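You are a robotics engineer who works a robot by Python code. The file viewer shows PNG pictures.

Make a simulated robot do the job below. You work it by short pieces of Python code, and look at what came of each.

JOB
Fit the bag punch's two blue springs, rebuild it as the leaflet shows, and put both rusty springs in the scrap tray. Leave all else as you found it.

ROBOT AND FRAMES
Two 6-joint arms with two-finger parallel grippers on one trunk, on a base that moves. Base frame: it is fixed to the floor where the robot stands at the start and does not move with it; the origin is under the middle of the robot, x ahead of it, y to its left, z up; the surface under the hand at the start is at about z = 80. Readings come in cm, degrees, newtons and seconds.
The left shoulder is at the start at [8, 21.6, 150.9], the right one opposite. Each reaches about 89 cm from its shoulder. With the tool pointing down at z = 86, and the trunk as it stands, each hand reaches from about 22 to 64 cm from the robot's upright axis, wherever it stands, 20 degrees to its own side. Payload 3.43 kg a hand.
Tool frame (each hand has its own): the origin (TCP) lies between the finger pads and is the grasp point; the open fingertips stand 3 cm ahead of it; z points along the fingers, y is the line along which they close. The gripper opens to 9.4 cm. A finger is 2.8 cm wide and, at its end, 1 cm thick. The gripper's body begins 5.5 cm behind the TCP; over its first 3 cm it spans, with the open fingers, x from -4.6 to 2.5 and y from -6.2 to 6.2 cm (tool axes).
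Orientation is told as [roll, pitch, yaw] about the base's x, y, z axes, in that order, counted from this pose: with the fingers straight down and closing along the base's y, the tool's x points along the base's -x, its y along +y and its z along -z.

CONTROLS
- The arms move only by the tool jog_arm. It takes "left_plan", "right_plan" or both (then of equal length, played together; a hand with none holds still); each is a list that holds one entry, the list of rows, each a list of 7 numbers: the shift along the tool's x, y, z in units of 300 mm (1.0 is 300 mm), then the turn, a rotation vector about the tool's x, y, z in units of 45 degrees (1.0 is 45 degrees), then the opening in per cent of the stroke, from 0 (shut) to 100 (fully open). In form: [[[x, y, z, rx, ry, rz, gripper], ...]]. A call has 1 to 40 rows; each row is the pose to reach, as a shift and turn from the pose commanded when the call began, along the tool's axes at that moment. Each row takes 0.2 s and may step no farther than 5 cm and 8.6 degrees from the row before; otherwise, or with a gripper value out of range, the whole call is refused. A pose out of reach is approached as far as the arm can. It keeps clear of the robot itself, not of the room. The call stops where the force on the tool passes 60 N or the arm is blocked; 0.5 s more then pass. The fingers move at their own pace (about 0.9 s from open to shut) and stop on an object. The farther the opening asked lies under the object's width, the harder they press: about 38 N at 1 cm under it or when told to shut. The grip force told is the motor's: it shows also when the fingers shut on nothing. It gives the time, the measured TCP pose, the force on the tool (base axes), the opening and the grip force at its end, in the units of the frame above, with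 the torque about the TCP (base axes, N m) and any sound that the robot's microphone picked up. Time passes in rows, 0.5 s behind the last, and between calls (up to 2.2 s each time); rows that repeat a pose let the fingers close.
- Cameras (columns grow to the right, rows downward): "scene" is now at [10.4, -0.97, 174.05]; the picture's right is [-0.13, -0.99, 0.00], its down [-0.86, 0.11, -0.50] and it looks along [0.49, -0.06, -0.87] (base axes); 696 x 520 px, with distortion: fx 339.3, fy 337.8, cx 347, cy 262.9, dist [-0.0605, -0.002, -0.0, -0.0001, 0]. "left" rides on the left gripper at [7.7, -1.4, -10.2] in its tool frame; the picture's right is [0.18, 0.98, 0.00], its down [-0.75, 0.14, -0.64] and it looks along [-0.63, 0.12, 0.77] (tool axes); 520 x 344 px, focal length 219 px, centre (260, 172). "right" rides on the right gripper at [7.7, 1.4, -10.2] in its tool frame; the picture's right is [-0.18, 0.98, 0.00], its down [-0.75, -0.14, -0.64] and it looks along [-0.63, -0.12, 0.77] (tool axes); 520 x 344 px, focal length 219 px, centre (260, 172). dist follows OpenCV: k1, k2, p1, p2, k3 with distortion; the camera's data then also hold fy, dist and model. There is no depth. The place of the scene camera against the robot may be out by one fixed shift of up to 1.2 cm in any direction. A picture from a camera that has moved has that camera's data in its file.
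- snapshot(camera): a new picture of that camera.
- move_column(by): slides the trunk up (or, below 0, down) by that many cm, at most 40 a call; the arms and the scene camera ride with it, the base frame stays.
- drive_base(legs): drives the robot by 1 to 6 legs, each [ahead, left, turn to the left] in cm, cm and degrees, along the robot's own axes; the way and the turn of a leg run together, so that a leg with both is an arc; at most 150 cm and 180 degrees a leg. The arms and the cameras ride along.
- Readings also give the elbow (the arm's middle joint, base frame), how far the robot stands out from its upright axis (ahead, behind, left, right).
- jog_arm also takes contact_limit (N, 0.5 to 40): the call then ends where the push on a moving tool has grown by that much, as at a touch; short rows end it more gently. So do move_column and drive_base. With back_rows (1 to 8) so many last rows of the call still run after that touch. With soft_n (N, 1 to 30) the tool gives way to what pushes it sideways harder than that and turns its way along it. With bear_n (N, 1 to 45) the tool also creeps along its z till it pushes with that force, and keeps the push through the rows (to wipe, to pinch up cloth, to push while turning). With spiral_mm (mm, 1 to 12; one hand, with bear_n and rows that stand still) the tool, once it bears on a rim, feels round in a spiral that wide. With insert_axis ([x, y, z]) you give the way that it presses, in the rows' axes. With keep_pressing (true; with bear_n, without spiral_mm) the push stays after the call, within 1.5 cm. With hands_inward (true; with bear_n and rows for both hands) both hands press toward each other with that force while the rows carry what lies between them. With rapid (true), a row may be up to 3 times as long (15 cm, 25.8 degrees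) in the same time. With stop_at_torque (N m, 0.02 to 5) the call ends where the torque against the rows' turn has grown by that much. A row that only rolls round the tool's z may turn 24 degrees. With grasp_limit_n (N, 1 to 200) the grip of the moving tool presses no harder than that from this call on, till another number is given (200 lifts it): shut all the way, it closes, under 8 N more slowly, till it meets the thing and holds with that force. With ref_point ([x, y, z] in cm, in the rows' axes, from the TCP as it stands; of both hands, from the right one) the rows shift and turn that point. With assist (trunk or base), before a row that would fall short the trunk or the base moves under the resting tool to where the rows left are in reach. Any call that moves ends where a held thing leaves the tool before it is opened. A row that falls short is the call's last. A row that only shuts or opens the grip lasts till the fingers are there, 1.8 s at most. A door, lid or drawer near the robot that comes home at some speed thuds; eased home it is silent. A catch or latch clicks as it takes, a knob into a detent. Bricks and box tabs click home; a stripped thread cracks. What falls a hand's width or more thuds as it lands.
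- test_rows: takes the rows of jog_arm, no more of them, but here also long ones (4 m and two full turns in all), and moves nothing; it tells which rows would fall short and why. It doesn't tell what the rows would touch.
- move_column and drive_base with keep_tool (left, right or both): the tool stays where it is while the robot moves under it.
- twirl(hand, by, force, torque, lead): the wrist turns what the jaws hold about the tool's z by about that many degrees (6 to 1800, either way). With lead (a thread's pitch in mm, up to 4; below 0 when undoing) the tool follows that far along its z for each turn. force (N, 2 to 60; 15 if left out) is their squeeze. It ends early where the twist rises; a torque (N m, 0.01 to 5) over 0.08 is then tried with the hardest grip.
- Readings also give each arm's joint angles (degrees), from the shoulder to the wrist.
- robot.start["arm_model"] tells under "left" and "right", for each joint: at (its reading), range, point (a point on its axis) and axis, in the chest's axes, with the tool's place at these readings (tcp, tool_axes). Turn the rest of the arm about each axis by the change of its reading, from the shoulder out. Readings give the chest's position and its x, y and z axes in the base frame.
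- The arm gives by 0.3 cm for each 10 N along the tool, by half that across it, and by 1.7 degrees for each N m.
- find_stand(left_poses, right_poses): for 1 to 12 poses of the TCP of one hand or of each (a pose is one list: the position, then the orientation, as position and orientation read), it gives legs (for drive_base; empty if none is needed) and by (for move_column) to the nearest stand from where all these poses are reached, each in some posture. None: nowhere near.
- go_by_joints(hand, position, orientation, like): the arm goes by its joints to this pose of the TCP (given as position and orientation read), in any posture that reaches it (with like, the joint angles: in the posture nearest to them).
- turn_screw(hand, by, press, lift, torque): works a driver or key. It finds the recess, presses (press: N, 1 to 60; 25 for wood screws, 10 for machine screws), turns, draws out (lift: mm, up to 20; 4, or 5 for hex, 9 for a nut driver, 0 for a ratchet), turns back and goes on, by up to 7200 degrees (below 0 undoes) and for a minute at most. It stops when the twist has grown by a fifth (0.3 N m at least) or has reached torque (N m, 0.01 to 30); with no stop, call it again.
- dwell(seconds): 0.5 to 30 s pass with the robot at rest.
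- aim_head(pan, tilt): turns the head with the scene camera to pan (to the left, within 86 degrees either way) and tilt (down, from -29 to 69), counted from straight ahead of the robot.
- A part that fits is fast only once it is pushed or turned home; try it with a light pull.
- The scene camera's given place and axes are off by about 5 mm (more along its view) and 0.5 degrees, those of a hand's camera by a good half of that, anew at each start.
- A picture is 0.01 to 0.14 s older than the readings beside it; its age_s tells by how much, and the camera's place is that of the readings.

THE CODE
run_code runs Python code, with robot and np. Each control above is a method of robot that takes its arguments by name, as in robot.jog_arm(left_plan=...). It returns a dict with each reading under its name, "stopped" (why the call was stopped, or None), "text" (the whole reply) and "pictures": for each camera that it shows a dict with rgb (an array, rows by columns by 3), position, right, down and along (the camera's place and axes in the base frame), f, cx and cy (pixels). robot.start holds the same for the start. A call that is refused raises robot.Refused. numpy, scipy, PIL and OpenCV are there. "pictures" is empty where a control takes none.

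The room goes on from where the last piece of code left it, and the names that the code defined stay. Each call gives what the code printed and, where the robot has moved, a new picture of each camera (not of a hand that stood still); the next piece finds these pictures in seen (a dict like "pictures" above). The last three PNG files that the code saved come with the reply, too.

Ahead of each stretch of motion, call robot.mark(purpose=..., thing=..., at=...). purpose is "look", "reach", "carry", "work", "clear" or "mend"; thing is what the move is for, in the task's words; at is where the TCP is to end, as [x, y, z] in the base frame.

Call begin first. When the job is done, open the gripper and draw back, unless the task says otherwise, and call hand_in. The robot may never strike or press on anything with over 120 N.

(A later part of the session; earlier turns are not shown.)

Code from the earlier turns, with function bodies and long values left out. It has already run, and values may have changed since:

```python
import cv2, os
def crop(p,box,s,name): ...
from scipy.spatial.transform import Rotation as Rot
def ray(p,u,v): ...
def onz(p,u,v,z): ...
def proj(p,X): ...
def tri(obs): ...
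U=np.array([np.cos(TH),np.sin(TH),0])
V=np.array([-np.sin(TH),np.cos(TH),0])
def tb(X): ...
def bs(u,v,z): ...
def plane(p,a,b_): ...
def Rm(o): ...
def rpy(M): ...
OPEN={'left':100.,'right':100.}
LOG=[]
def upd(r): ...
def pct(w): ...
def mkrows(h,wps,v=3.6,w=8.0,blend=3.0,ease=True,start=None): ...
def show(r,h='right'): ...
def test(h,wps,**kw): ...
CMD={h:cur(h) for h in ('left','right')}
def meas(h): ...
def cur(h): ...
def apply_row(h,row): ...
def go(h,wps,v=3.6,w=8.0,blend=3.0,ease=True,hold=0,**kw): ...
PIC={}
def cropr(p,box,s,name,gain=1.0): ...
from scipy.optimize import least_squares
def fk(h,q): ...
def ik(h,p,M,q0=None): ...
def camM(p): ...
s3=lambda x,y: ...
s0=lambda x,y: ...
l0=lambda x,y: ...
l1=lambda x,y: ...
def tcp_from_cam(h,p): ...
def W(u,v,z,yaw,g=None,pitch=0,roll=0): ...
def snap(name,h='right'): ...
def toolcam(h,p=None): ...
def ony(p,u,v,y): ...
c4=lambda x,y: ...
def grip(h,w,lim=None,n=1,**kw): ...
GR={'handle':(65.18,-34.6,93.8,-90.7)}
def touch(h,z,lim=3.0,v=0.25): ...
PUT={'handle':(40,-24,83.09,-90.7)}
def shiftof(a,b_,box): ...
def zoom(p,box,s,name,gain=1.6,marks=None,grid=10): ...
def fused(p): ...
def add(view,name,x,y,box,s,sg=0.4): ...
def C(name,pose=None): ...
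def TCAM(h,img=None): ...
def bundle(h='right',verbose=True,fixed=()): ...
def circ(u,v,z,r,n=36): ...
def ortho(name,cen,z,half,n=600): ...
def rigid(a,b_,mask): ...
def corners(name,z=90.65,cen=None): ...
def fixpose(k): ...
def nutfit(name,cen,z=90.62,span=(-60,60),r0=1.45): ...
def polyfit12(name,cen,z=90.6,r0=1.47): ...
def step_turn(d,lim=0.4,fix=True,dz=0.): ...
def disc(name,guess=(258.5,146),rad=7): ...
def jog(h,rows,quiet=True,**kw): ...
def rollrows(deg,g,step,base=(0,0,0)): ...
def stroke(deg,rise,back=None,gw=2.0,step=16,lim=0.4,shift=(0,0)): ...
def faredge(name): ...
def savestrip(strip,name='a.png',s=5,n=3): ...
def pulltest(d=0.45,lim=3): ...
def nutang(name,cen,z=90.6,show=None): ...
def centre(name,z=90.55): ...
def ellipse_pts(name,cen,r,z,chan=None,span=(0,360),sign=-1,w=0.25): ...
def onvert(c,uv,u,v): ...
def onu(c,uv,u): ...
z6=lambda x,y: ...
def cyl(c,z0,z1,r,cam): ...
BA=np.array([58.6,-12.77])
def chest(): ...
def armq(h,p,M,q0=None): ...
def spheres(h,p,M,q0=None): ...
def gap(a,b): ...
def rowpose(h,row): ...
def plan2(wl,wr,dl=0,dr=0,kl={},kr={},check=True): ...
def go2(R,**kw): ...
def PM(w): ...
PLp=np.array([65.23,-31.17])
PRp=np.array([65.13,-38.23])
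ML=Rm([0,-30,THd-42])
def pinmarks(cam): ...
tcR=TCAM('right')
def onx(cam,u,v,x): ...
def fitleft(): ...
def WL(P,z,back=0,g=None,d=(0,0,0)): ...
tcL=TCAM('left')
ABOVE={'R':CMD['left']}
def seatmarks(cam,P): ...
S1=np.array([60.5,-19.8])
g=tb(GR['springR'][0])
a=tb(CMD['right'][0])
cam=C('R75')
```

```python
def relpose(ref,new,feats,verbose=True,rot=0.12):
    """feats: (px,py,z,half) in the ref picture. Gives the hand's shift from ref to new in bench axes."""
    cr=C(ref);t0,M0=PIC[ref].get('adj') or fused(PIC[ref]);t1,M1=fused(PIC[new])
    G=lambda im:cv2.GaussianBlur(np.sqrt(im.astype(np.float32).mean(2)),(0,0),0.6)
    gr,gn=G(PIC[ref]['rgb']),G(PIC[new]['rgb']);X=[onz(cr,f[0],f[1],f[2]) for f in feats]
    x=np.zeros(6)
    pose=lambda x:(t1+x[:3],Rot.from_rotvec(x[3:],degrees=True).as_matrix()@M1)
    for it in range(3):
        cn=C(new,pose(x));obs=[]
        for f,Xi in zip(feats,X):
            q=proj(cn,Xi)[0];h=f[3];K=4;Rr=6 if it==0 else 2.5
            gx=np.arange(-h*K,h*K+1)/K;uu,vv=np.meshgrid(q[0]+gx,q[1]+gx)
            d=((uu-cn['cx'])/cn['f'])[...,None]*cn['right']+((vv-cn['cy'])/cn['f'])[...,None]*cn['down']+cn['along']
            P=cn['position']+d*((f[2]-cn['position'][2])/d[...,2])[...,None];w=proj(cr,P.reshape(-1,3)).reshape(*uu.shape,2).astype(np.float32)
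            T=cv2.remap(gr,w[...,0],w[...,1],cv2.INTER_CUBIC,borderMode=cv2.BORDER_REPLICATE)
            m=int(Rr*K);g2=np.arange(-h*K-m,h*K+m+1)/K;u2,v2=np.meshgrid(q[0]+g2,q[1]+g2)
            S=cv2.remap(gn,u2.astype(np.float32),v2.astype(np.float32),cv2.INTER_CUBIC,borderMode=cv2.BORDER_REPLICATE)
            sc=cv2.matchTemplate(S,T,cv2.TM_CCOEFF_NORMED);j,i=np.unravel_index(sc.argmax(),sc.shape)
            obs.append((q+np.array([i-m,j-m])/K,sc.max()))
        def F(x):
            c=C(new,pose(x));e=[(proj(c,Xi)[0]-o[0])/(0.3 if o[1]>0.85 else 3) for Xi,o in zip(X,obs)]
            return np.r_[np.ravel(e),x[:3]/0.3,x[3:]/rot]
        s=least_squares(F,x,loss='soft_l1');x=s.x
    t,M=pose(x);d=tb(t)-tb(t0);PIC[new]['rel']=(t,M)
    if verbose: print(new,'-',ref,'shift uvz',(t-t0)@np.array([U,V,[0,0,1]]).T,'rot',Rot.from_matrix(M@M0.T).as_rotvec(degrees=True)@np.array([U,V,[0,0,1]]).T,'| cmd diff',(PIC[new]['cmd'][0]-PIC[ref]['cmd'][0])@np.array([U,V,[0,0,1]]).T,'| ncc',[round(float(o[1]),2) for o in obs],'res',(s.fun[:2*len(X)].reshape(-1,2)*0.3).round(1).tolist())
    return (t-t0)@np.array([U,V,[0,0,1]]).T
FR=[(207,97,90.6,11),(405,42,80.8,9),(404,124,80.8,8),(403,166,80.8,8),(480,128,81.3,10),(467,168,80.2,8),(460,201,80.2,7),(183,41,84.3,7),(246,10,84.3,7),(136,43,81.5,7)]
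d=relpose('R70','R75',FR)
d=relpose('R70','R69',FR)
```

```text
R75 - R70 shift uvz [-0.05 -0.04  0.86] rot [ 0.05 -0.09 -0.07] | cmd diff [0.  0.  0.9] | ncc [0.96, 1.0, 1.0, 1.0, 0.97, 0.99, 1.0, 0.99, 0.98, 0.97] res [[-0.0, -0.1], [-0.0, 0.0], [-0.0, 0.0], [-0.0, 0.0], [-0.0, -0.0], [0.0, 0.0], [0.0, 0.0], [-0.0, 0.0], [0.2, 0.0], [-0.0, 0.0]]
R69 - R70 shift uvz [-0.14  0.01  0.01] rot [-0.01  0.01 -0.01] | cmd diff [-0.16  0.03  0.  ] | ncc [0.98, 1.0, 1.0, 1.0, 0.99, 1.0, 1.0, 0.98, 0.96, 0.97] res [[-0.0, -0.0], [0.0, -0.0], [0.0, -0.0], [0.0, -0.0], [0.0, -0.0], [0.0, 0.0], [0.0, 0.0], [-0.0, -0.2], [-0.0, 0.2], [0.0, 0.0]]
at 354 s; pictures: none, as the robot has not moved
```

```python
def lower(h,z,d=(0,0),lim=2.5,v=0.25):
    """down to z with a small sideways correction d (bench axes) in the first row; ends at a touch"""
    p0,M0=CMD[h];p1=p0+d[0]*U+d[1]*V;n=int(np.ceil((p0[2]-z)/v))
    rows=[[*(M0.T@(np.array([p1[0],p1[1],p0[2]+(z-p0[2])*(i+1)/n])-p0)/30),0,0,0,OPEN[h]] for i in range(n)];rows=[[float(a) for a in q] for q in rows]
    r=upd(robot.jog_arm(**{h+'_plan':[rows]},contact_limit=lim));LOG.append(r)
    if r['stopped'] is None: apply_row(h,rows[-1])
    else:
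        q,_=tcp_from_cam(h,robot.snapshot(camera=h)['pictures'][h]);zz=(q[2]+r[h+'_position'][2])/2+0.05
        CMD[h]=(np.array([p1[0],p1[1],zz]),M0)
    print('stopped:',r['stopped'] and r['stopped'][:60],'| t',r['time_s'],'tb',tb(r[h+'_position']),'F',r[h+'_ft_force'],'T',r[h+'_torque'],'w',r[h+'_grip_width'],'cmd',tb(CMD[h][0]),[l for l in r['text'].split('\n') if 'ound' in l]);return r
r=lower('right',87.9,(0.04,0.07),lim=2.5)
snap('R76');d=relpose('R70','R76',FR)
zoom(PIC['R76'],(200,85,320,185),10,'a.png',gain=1.8,grid=10)
```

```text
stopped: stopped in row 6 (right hand): the force on the tool changed | t 355.5 tb [ 65.31 -38.23  88.09] F [-0.6, -0.5, 0.8] T [-0.03, 0.03, -0.03] w 1.54 cmd [ 65.33 -38.19  88.24] []
R76 cam-derived minus cmd [-0.3  -0.04  0.05] [ 0.02  0.   -0.04]
R76 - R70 shift uvz [ 0.07  0.04 -0.03] rot [ 0.04 -0.07 -0.11] | cmd diff [ 0.04  0.07 -0.06] | ncc [0.99, 1.0, 1.0, 0.99, 0.99, 1.0, 0.99, 0.96, 0.96, 0.98] res [[-0.1, -0.1], [-0.0, 0.0], [-0.0, -0.0], [0.2, -0.0], [-0.0, 0.0], [-0.0, 0.0], [-0.0, -0.0], [-0.1, -0.2], [0.3, 0.3], [-0.0, 0.0]]
at 355 s; pictures: scene, right, a.png
```

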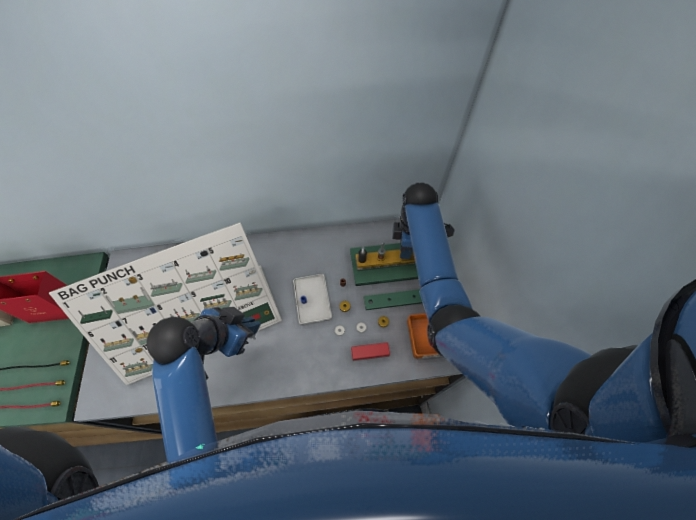

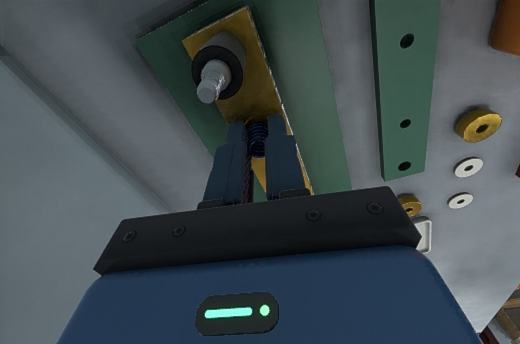

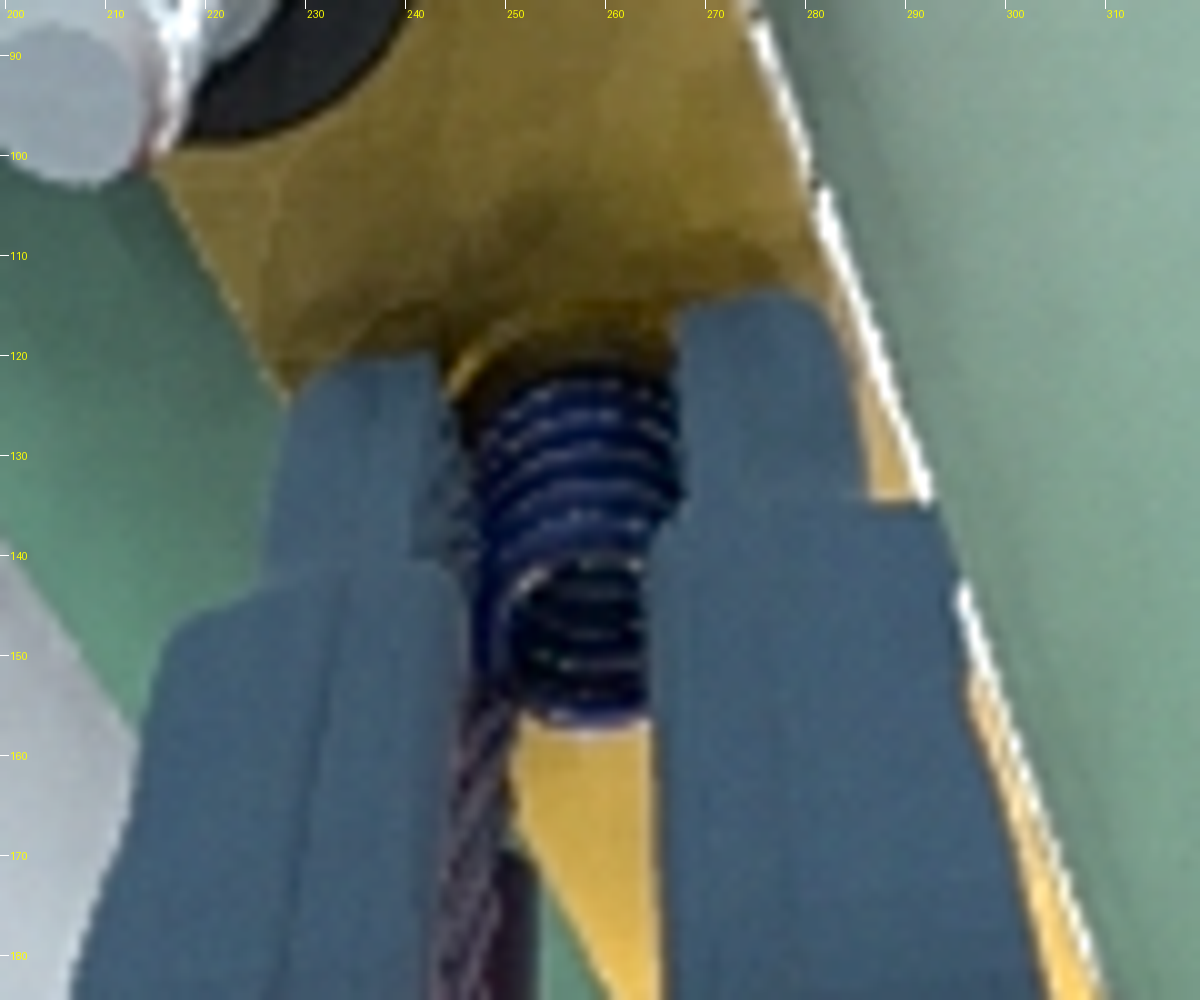

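```python
robot.mark(purpose='clear',thing='first blue spring',at=[float(a) for a in bs(45.5,-41,93)])
jog('right',[[0,0,0,0,0,0,pct(2.8)]])
snap('R77')
a=tb(CMD['right'][0]);pa=ABOVE['R'][0]
wr=[W(a[0],a[1],94.5,78,3.2),W(55,-38.6,95,45,4.0,pitch=-14),W(45.5,-41,93,14,5.0,pitch=-30)]
wl=[WL((52,-24),99.5),(pa+[0,0,1.5],None,None),(pa+[0,0,-1.3],None,None)]
R=plan2(wl,wr,dl=2,kl=dict(blend=8,v=3.4),kr=dict(blend=3,v=3.2))
zoom(PIC['R77'],(200,85,320,185),10,'a.png',gain=1.8,grid=10)
```

```text
R77 cam-derived minus cmd [-0.18  0.02 -0.04] [-0.05  0.02 -0.06]
rows {'left': 19, 'right': 13} gap [30.2, 30.3, 29.1, 26.6, 24.2, 22.0, 18.9, 15.4, 12.3, 9.9, 8.7, 8.0, 7.3, 7.4, 8.4, 8.3, 8.5, 8.3, 8.2] wall 2.7 ikerr 0.0 q [-43.  39.   0.  53.  -1. -61.   1.] [ 22. -23.   0. 124.  18. -77. -36.]
at 356 s; pictures: scene, right, a.png
```

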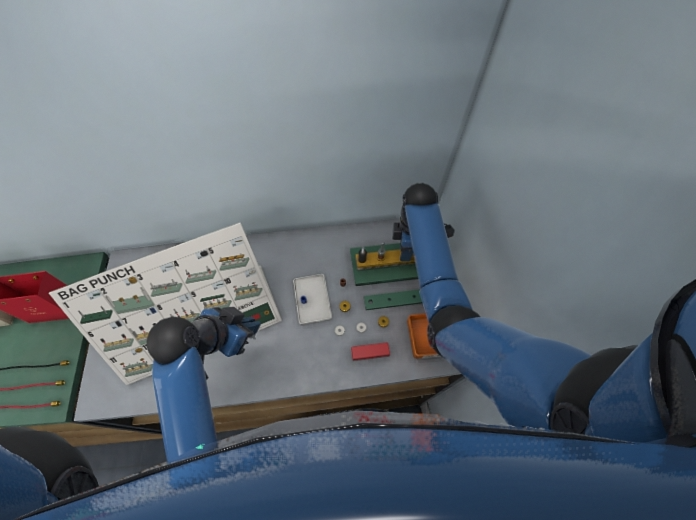

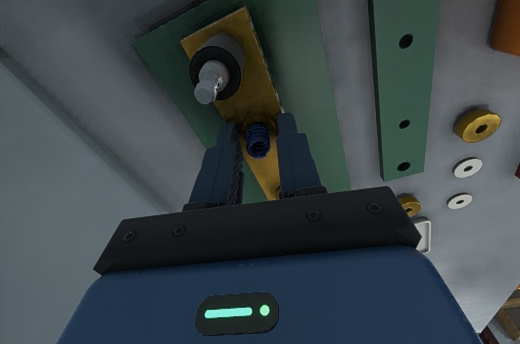

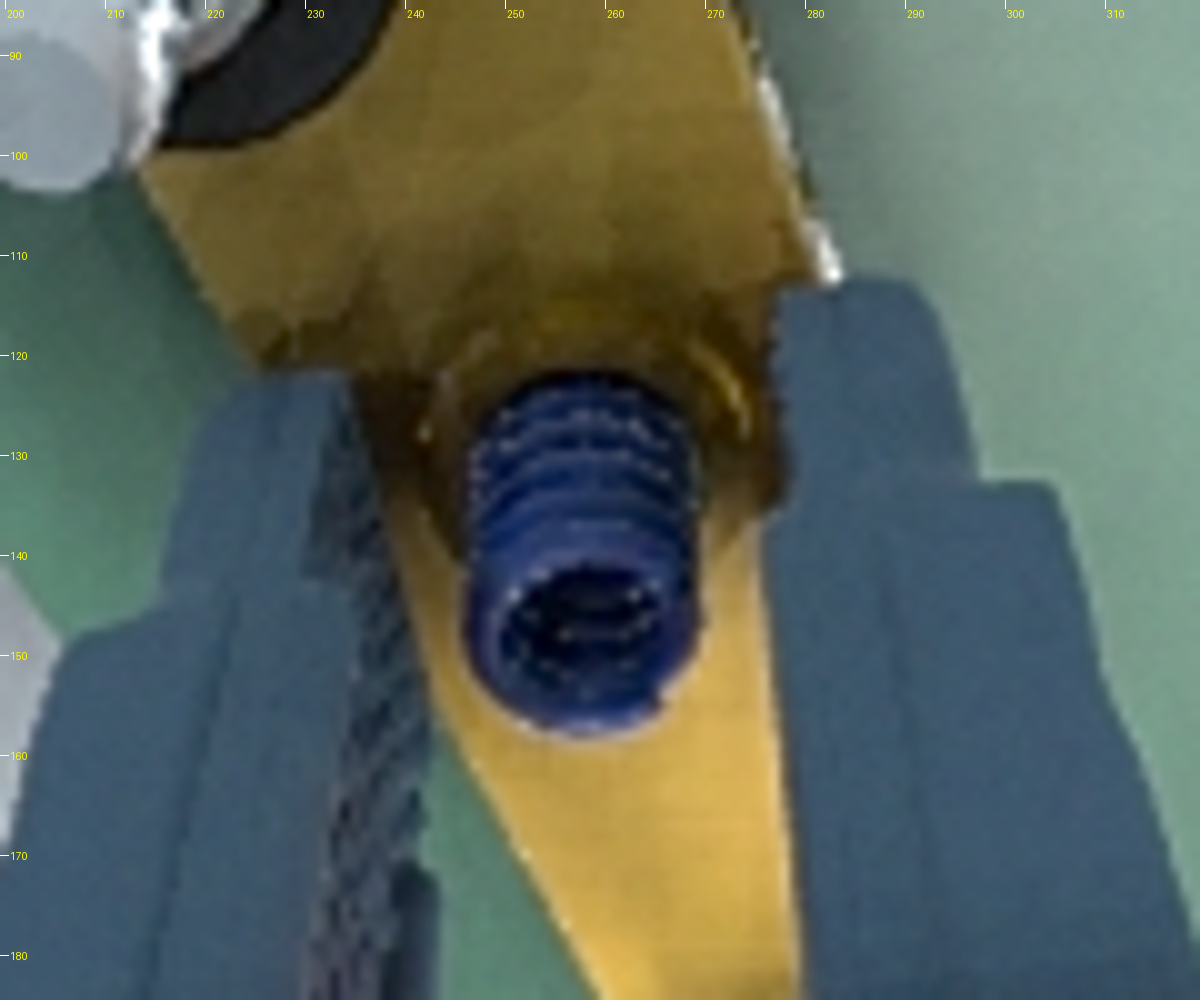

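```python
robot.mark(purpose='carry',thing='right punch, back through the blue spring',at=[float(a) for a in GR['punchR'][0]])
r=go2(R)
snap('L78','left');snap('R78')
FL=[(204,158,90.4,8),(190,76,84.3,8),(240,110,81.5,8),(146,21,81.5,8),(212,128,87.9,12),(409,148,91.7,10),(398,66,87.7,14),(215,86,84.3,10)]
d=relpose('L67','L78',FL)
d=relpose('L67','L68',FL[:3]+FL[4:6]+FL[7:])
zoom(PIC['L78'],(230,0,330,130),8,'a.png',gain=1.3,grid=10)
zoom(PIC['R78'],(235,145,290,205),16,'b.png',gain=1.2,grid=5,marks=[proj(C('R78'),[bs(*PRp,z) for z in np.arange(83,91,.5)])])
```

```text
stopped: None | t 360.5 | pos [72.95, -20.87, 96.22] tb [ 65.53 -38.24  96.22] ori [0.0, -30.0, -27.6] F [0.1, -0.2, 0.5] T [0.03, 0.0, 0.0] w 0.71 ff 37.8 j [-42.9, 38.4, 0.0, 53.1, -0.7, -61.5, 1.2] chest [11.12, -11.53, 142.8]
   > left joints allow a turn about the tool's z of: [170.0, -170.0]
   > right joints allow a turn about the tool's z of: [200.0, -130.0]
   meas-cmd [0.03 0.08 0.1 ]
stopped: None | t 360.5 | pos [54.04, -28.41, 92.91] tb [ 45.35 -40.88  92.91] ori [0.1, -29.9, 28.3] F [0.1, 0.3, -0.5] T [0.0, 0.03, 0.02] w 4.92 ff 0.0 j [21.6, -23.0, 0.0, 124.5, 17.2, -77.1, -35.8] chest [11.12, -11.53, 142.8]
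   > left joints allow a turn about the tool's z of: [170.0, -170.0]
   > right joints allow a turn about the tool's z of: [200.0, -130.0]
   meas-cmd [-0.18  0.08 -0.09]
L78 cam-derived minus cmd [-0.15  0.02 -0.14] [0.05 0.06 0.23]
R78 cam-derived minus cmd [-0.06 -0.03 -0.09] [-0.22  0.24 -0.25]
L78 - L67 shift uvz [0.06 0.09 4.51] rot [ 0.4  -0.04 -0.04] | cmd diff [0.  0.  4.3] | ncc [0.91, 0.6, 0.98, 0.74, 0.97, 0.86, 0.69, 0.98] res [[-0.4, 1.0], [0.3, -0.2], [0.2, 0.0], [-0.3, 0.2], [0.1, -0.7], [-0.1, 0.1], [-0.0, -0.1], [0.2, -0.2]]
L68 - L67 shift uvz [ 0.03 -0.04  5.72] rot [ 0.37 -0.04 -0.25] | cmd diff [0.  0.  5.6] | ncc [0.84, 0.33, 0.98, 0.96, 0.87, 0.98] res [[-0.0, 0.1], [0.2, -0.3], [-0.0, -0.0], [-0.2, -0.3], [0.0, 0.3], [0.1, -0.1]]
at 360 s; pictures: scene, right, left, a.png, b.png
```

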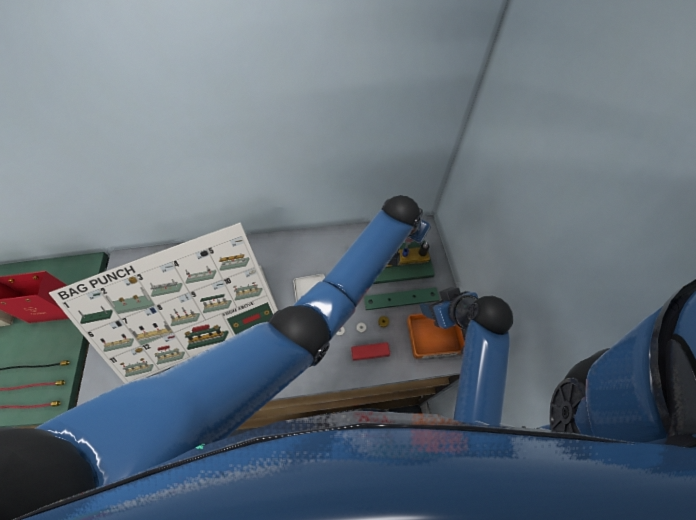

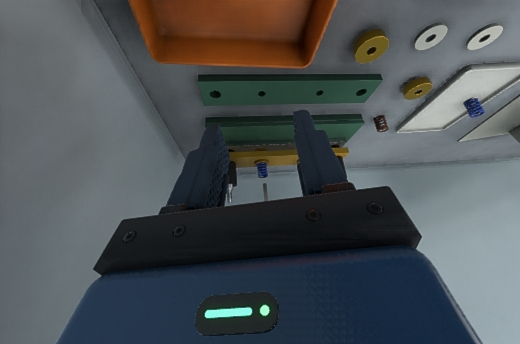

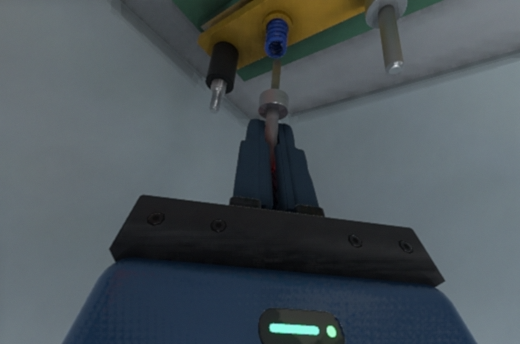

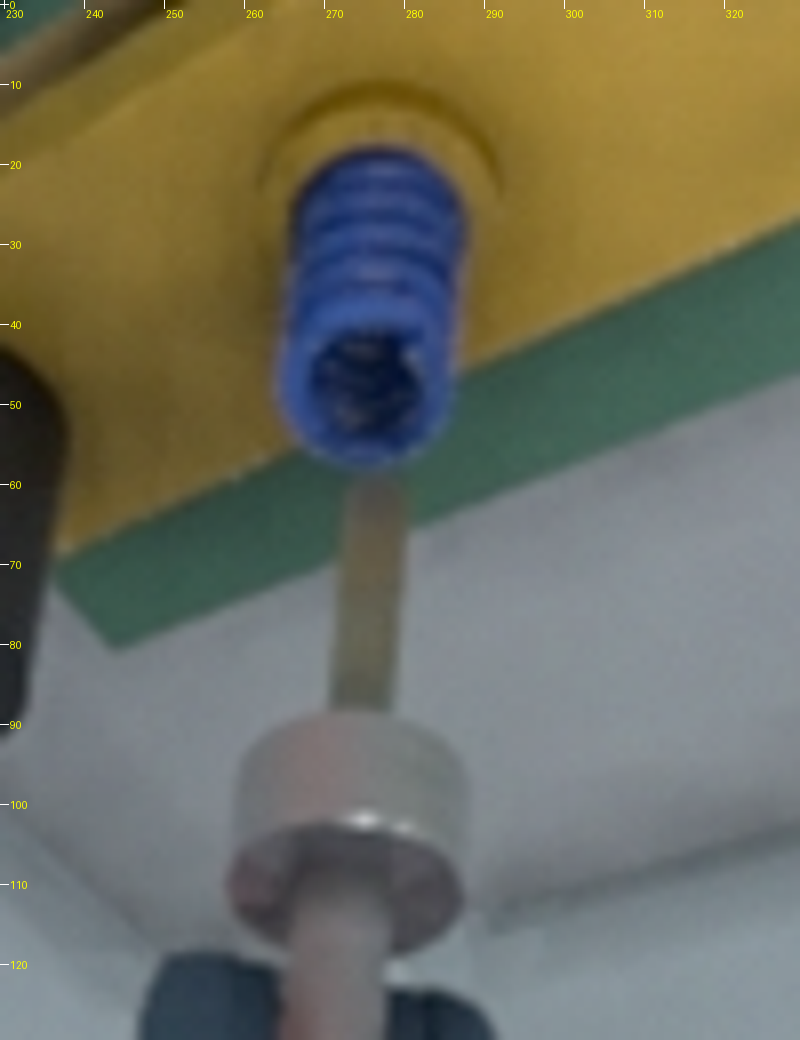

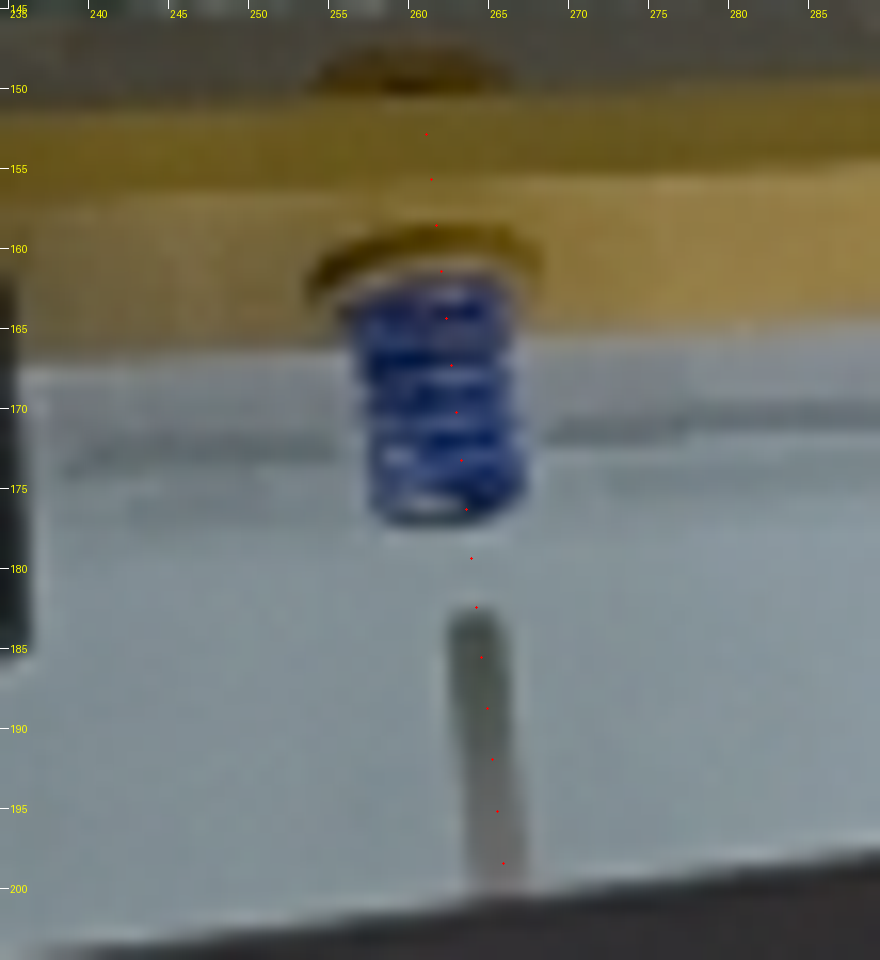

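```python
print(tb(GR['punchR'][0]),tb(CMD['left'][0]))
r=lower('left',91.45,(-0.04,-0.15),lim=3.0,v=0.4)
snap('L79','left');snap('R79')
d=relpose('L67','L79',FL)
zoom(PIC['L79'],(190,40,370,220),6,'a.png',gain=1.3,grid=10)
zoom(PIC['R79'],(235,145,290,205),16,'b.png',gain=1.2,grid=5)
```

```text
[ 65.49 -38.31  91.82] [ 65.49 -38.31  96.12]
stopped: stopped in row 11 (left hand): the force on the tool changed | t 363.2 tb [ 65.47 -38.49  92.4 ] F [0.1, -0.1, -0.4] T [0.03, 0.02, -0.01] w 0.71 cmd [ 65.45 -38.46  92.47] []
L79 cam-derived minus cmd [ 0.04  0.03 -0.03] [0.12 0.24 0.19]
R79 cam-derived minus cmd [-0.04 -0.05 -0.11] [-0.2   0.26 -0.24]
L79 - L67 shift uvz [-0.01 -0.14  0.67] rot [0.19 0.15 0.01] | cmd diff [-0.04 -0.15  0.65] | ncc [0.96, 0.95, 0.99, 0.99, 0.99, 0.99, 0.99, 0.99] res [[0.3, 0.2], [0.0, -1.5], [-0.2, 0.2], [0.0, -0.0], [0.0, 0.0], [-0.1, 0.1], [-0.0, -0.1], [0.0, -0.0]]
at 363 s; pictures: scene, left, a.png, b.png
```

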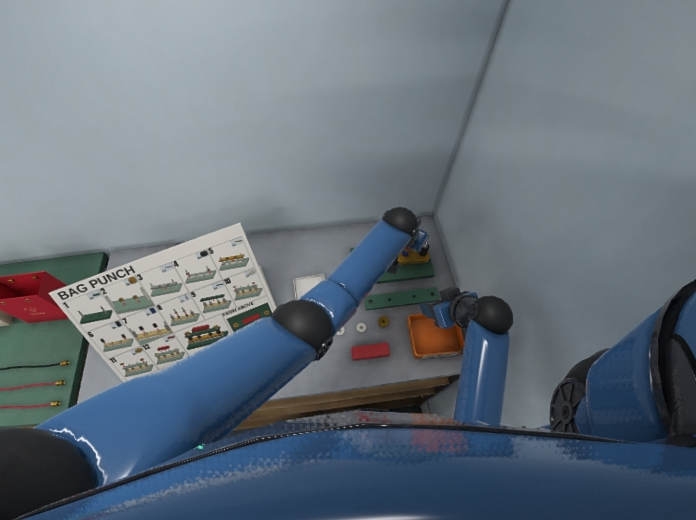

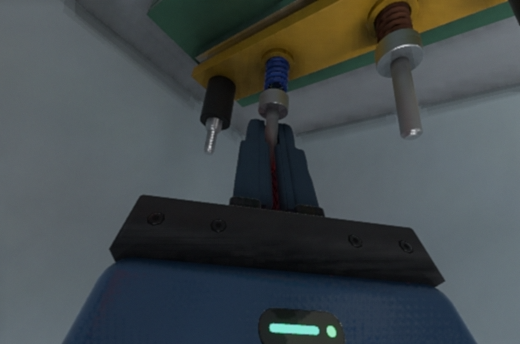

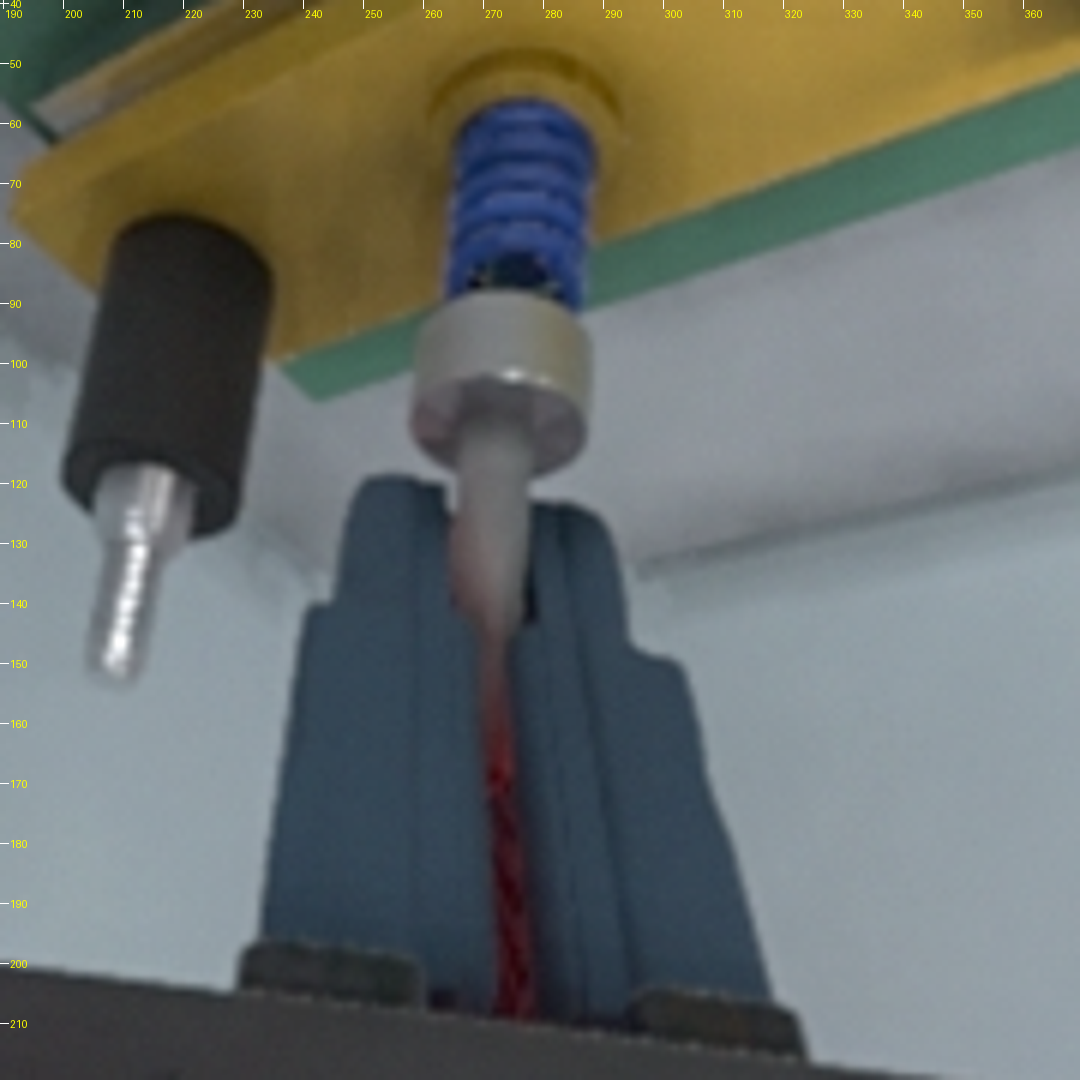

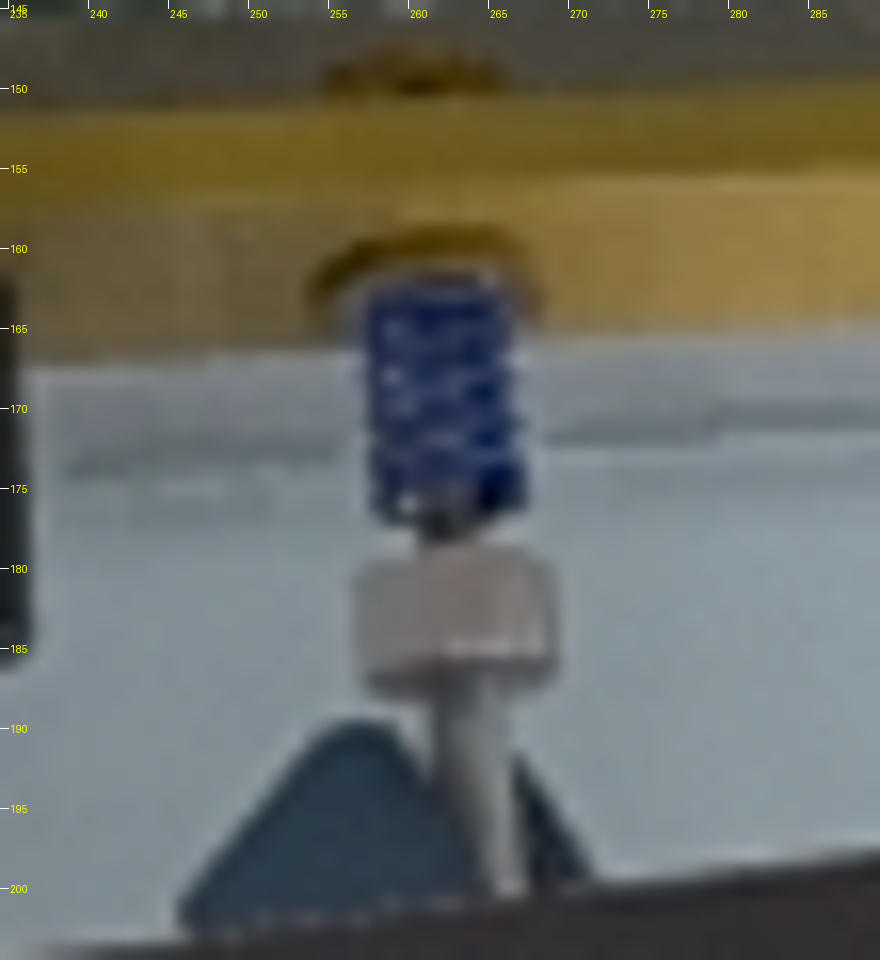

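```python
def side(h,d,dz=0.):
    M=CMD[h][1];return jog(h,[[*(M.T@(d[0]*U+d[1]*V+[0,0,dz])/30),0,0,0,OPEN[h]]])
def lower(h,z,d=(0,0),lim=2.5,v=0.25,first=False):
    """down to z with a small sideways correction d (bench axes) in the first row; ends at a touch"""
    p0,M0=CMD[h];p1=p0+d[0]*U+d[1]*V;n=int(np.ceil((p0[2]-z)/v))
    rows=[[*(M0.T@(np.array([p1[0],p1[1],p0[2]+(z-p0[2])*(i+1)/n])-p0)/30),0,0,0,OPEN[h]] for i in range(-1 if first else 0,n)];rows=[[float(a) for a in q] for q in rows]
    r=upd(robot.jog_arm(**{h+'_plan':[rows]},contact_limit=lim));LOG.append(r)
    if r['stopped'] is None: apply_row(h,rows[-1])
    else:
        q,_=tcp_from_cam(h,robot.snapshot(camera=h)['pictures'][h]);zz=(q[2]+r[h+'_position'][2])/2+0.05
        CMD[h]=(np.array([p1[0],p1[1],zz]),M0)
    print('stopped:',r['stopped'] and r['stopped'][:60],'| t',r['time_s'],'tb',tb(r[h+'_position']),'F',r[h+'_ft_force'],'T',r[h+'_torque'],'w',r[h+'_grip_width'],'cmd',tb(CMD[h][0]),[l for l in r['text'].split('\n') if 'ound' in l]);return r
r=lower('left',91.45,(0.0,0.16),lim=3.5,v=0.2,first=True)
snap('L80','left');snap('R80')
d=relpose('L67','L80',FL)
zoom(PIC['L80'],(190,40,370,220),6,'a.png',gain=1.3,grid=10)
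zoom(PIC['R80'],(235,145,290,205),16,'b.png',gain=1.2,grid=5)
```

```text
stopped: stopped in row 4 (left hand): the force on the tool changed  | t 364.5 tb [ 65.42 -38.29  92.56] F [-0.1, -0.1, 0.4] T [-0.08, 0.03, 0.02] w 0.71 cmd [ 65.45 -38.3   92.55] []
L80 cam-derived minus cmd [-0.11  0.01 -0.11] [-0.1   0.11  0.24]
R80 cam-derived minus cmd [-0.07 -0.05 -0.09] [-0.2   0.23 -0.25]
L80 - L67 shift uvz [-0.01  0.    0.72] rot [ 0.04  0.08 -0.04] | cmd diff [-0.04  0.01  0.73] | ncc [0.97, 0.97, 0.99, 0.99, 1.0, 0.98, 0.99, 0.99] res [[0.3, 0.0], [0.0, -0.8], [0.1, 0.5], [-0.2, -0.3], [0.3, 0.0], [-0.1, 0.2], [-0.1, -0.1], [0.0, 0.2]]
at 364 s; pictures: scene, a.png, b.png
```

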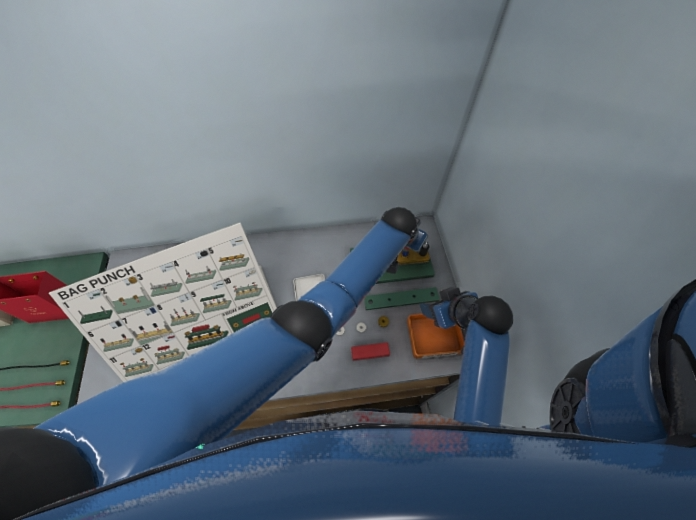

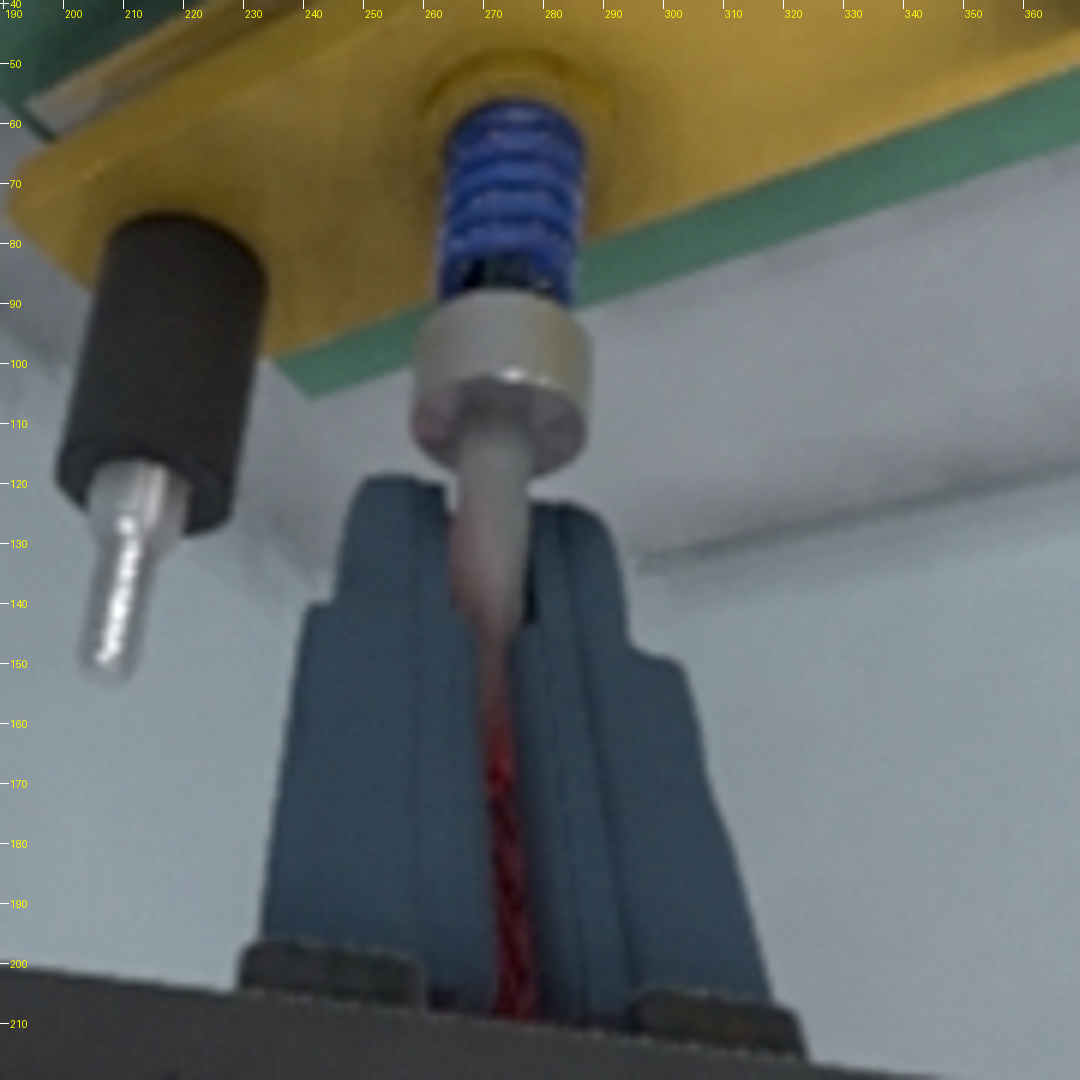

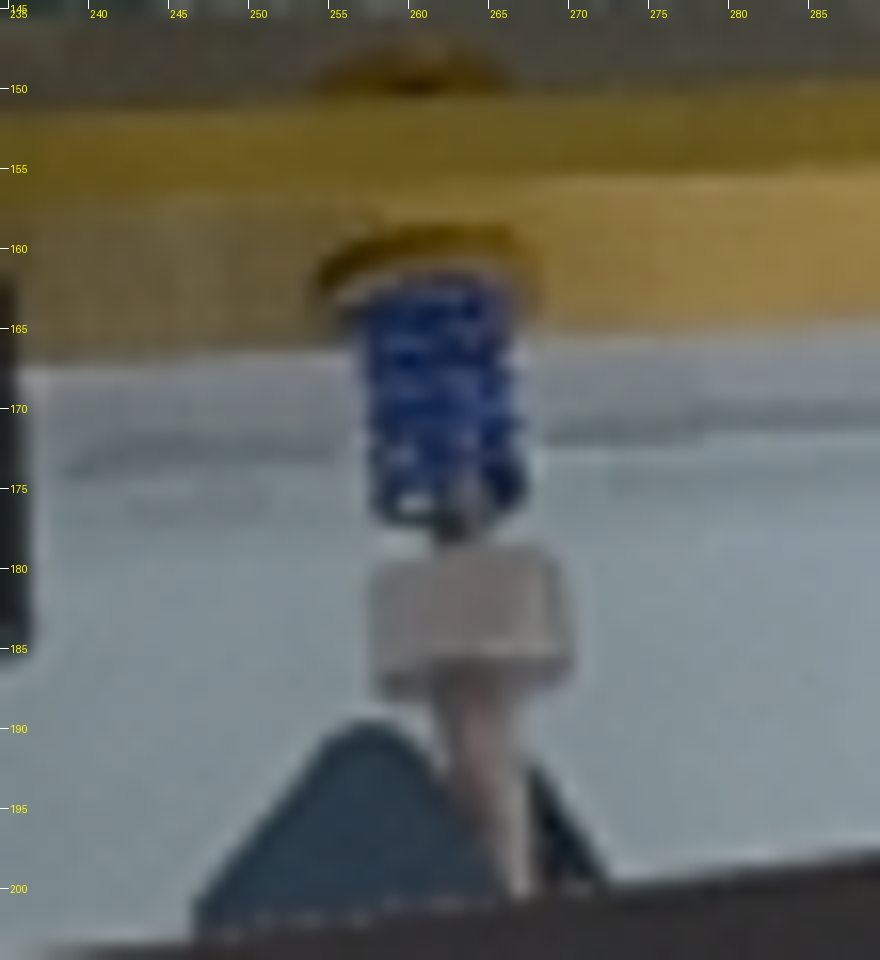

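```python
robot.mark(purpose='work',thing='right punch, home in its guide',at=[float(a) for a in GR['punchR'][0]])
r=lower('left',91.4,(0.0,-0.09),lim=8,v=0.2,first=True)
snap('L81','left');snap('R81')
d=relpose('L67','L81',FL)
zoom(PIC['L81'],(190,40,370,220),6,'a.png',gain=1.3,grid=10)
zoom(PIC['R81'],(235,145,290,205),16,'b.png',gain=1.2,grid=5)
```

```text
stopped: stopped in row 7 (left hand): the force on the tool changed  | t 366.8 tb [ 65.43 -38.35  91.84] F [-0.7, -0.3, 0.4] T [-0.03, 0.04, -0.02] w 0.71 cmd [ 65.45 -38.39  91.82] []
L81 cam-derived minus cmd [-0.11  0.05 -0.12] [-0.05  0.07  0.3 ]
R81 cam-derived minus cmd [-0.08 -0.05 -0.08] [-0.2   0.23 -0.25]
L81 - L67 shift uvz [-0.   -0.02 -0.  ] rot [0.   0.05 0.03] | cmd diff [-0.04 -0.08  0.  ] | ncc [0.98, 0.99, 1.0, 1.0, 1.0, 0.99, 1.0, 1.0] res [[0.2, -0.0], [-0.3, -0.0], [-0.0, 0.0], [-0.0, -0.0], [0.2, -0.0], [-0.0, 0.0], [-0.0, 0.0], [-0.0, -0.0]]
at 367 s; pictures: scene, left, a.png, b.png
```

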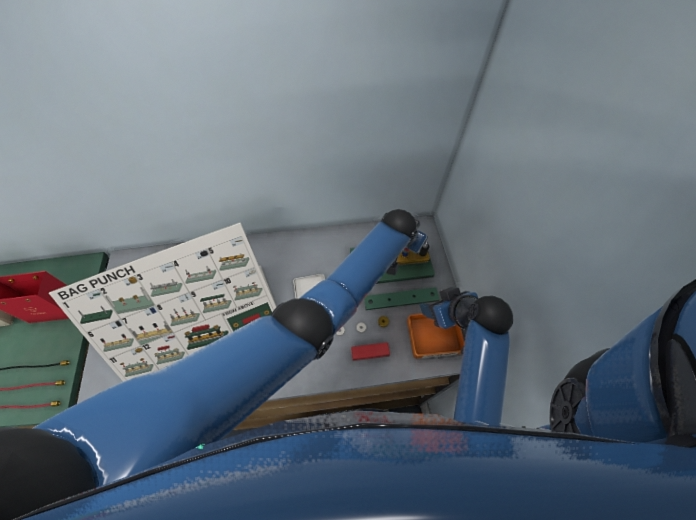

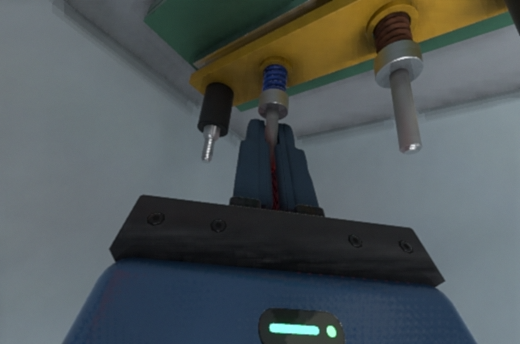

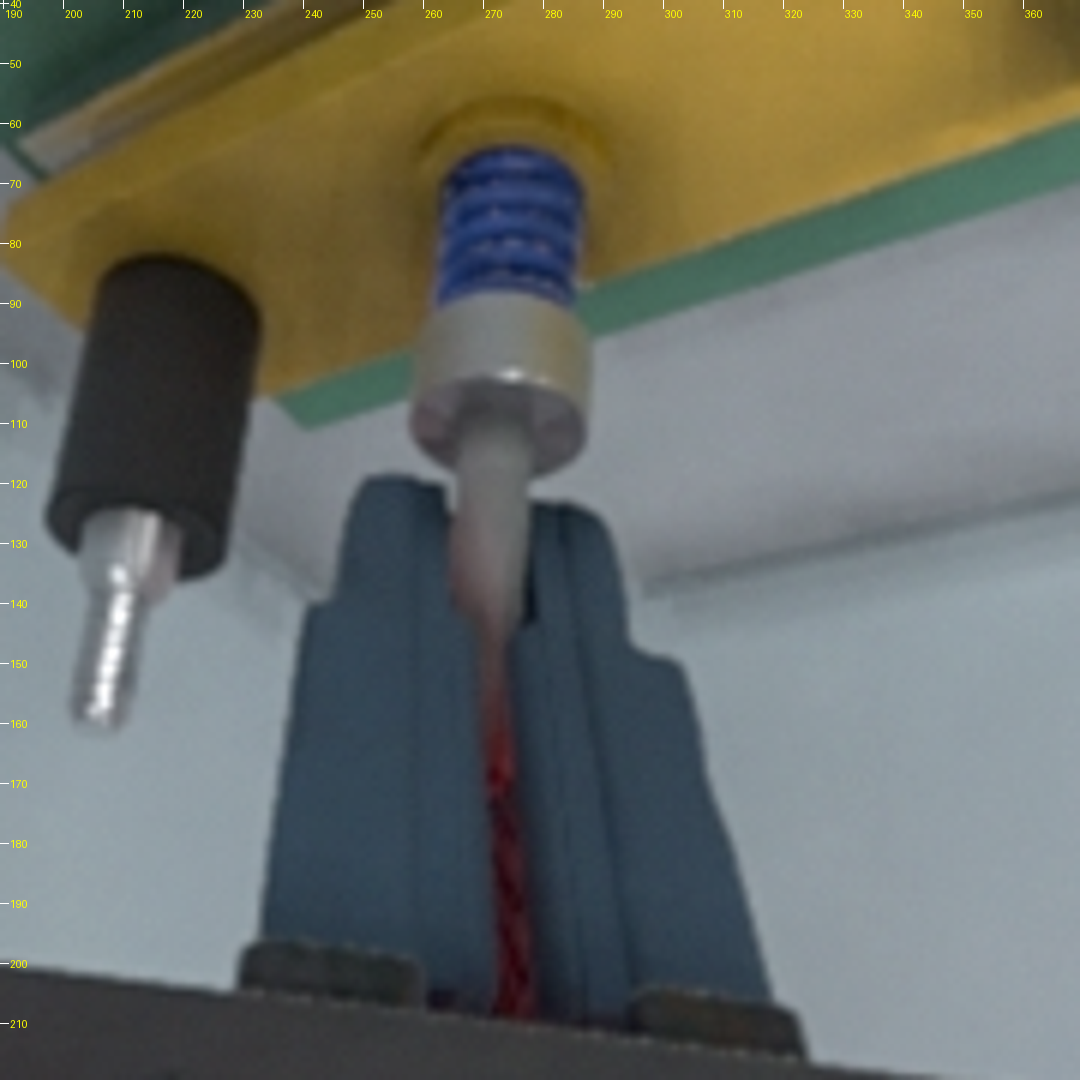

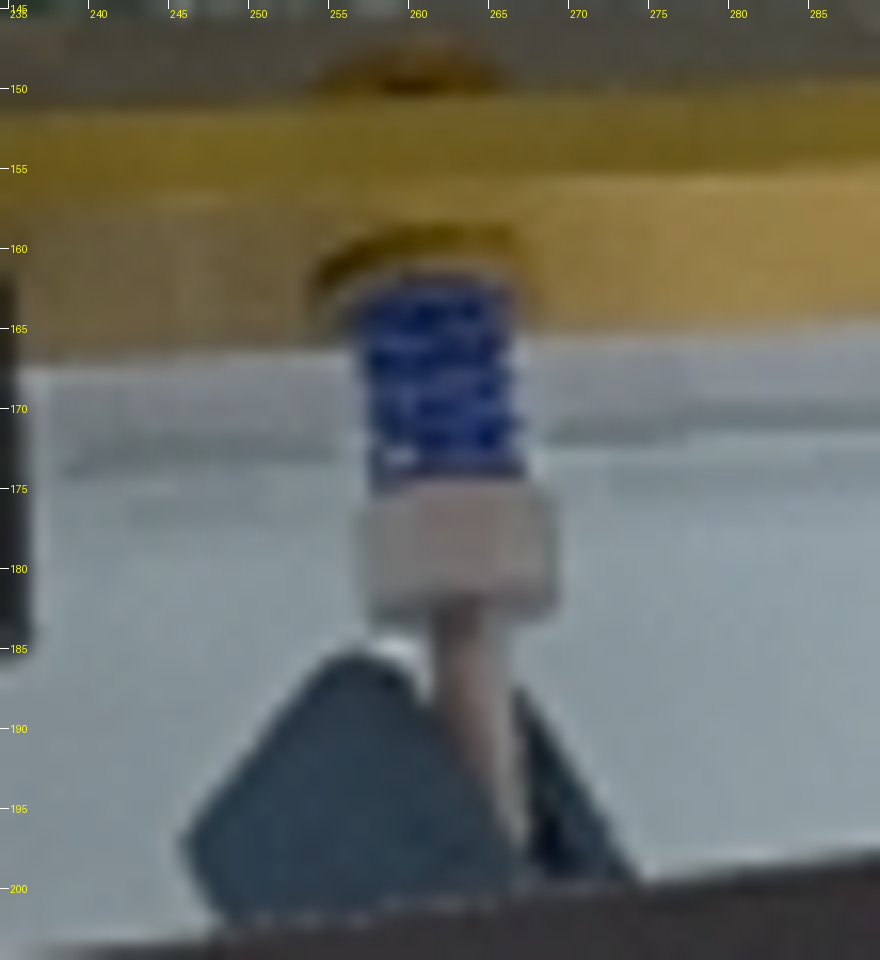

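```python
yl=ML[:,1]
robot.mark(purpose='clear',thing='right punch',at=[float(a) for a in WL(PRp,91.7,5.5)[0]])
jog('left',[[0,0,0,0,0,0,pct(2.0)]])
robot.mark(purpose='reach',thing='left punch',at=[float(a) for a in WL(PLp,91.7)[0]])
r=go('left',[WL(PRp,91.7,6.8,2.6),WL(PLp,91.7,6.8,3.0,d=0.08*yl),WL(PLp,91.7,0,2.0,d=0.08*yl)],v=2.6,blend=2.2)
snap('L82','left')
zoom(PIC['L82'],(150,40,350,220),6,'a.png',gain=1.3,grid=10,marks=[proj(tcL,[[0.5*s,0,0.866*s] for s in np.arange(0,8,.5)])])
```

```text
stopped: None | t 370.0 | pos [71.33, -13.9, 91.63] tb [ 65.69 -31.09  91.63] ori [-0.2, -30.1, -27.5] F [0.5, 1.1, 0.2] T [0.01, -0.01, -0.04] w 2.03 ff 0.1 j [-37.0, 29.4, 0.0, 60.7, 3.0, -60.2, -5.6] chest [11.12, -11.54, 142.8]
   > left joints allow a turn about the tool's z of: [160.0, -170.0]
   meas-cmd [ 0.05  0.18 -0.19] [-0.2  -0.01  0.1 ]
L82 cam-derived minus cmd [-0.02  0.21 -0.17] [-0.2   0.13  0.17]
at 370 s; pictures: scene, left, a.png
```

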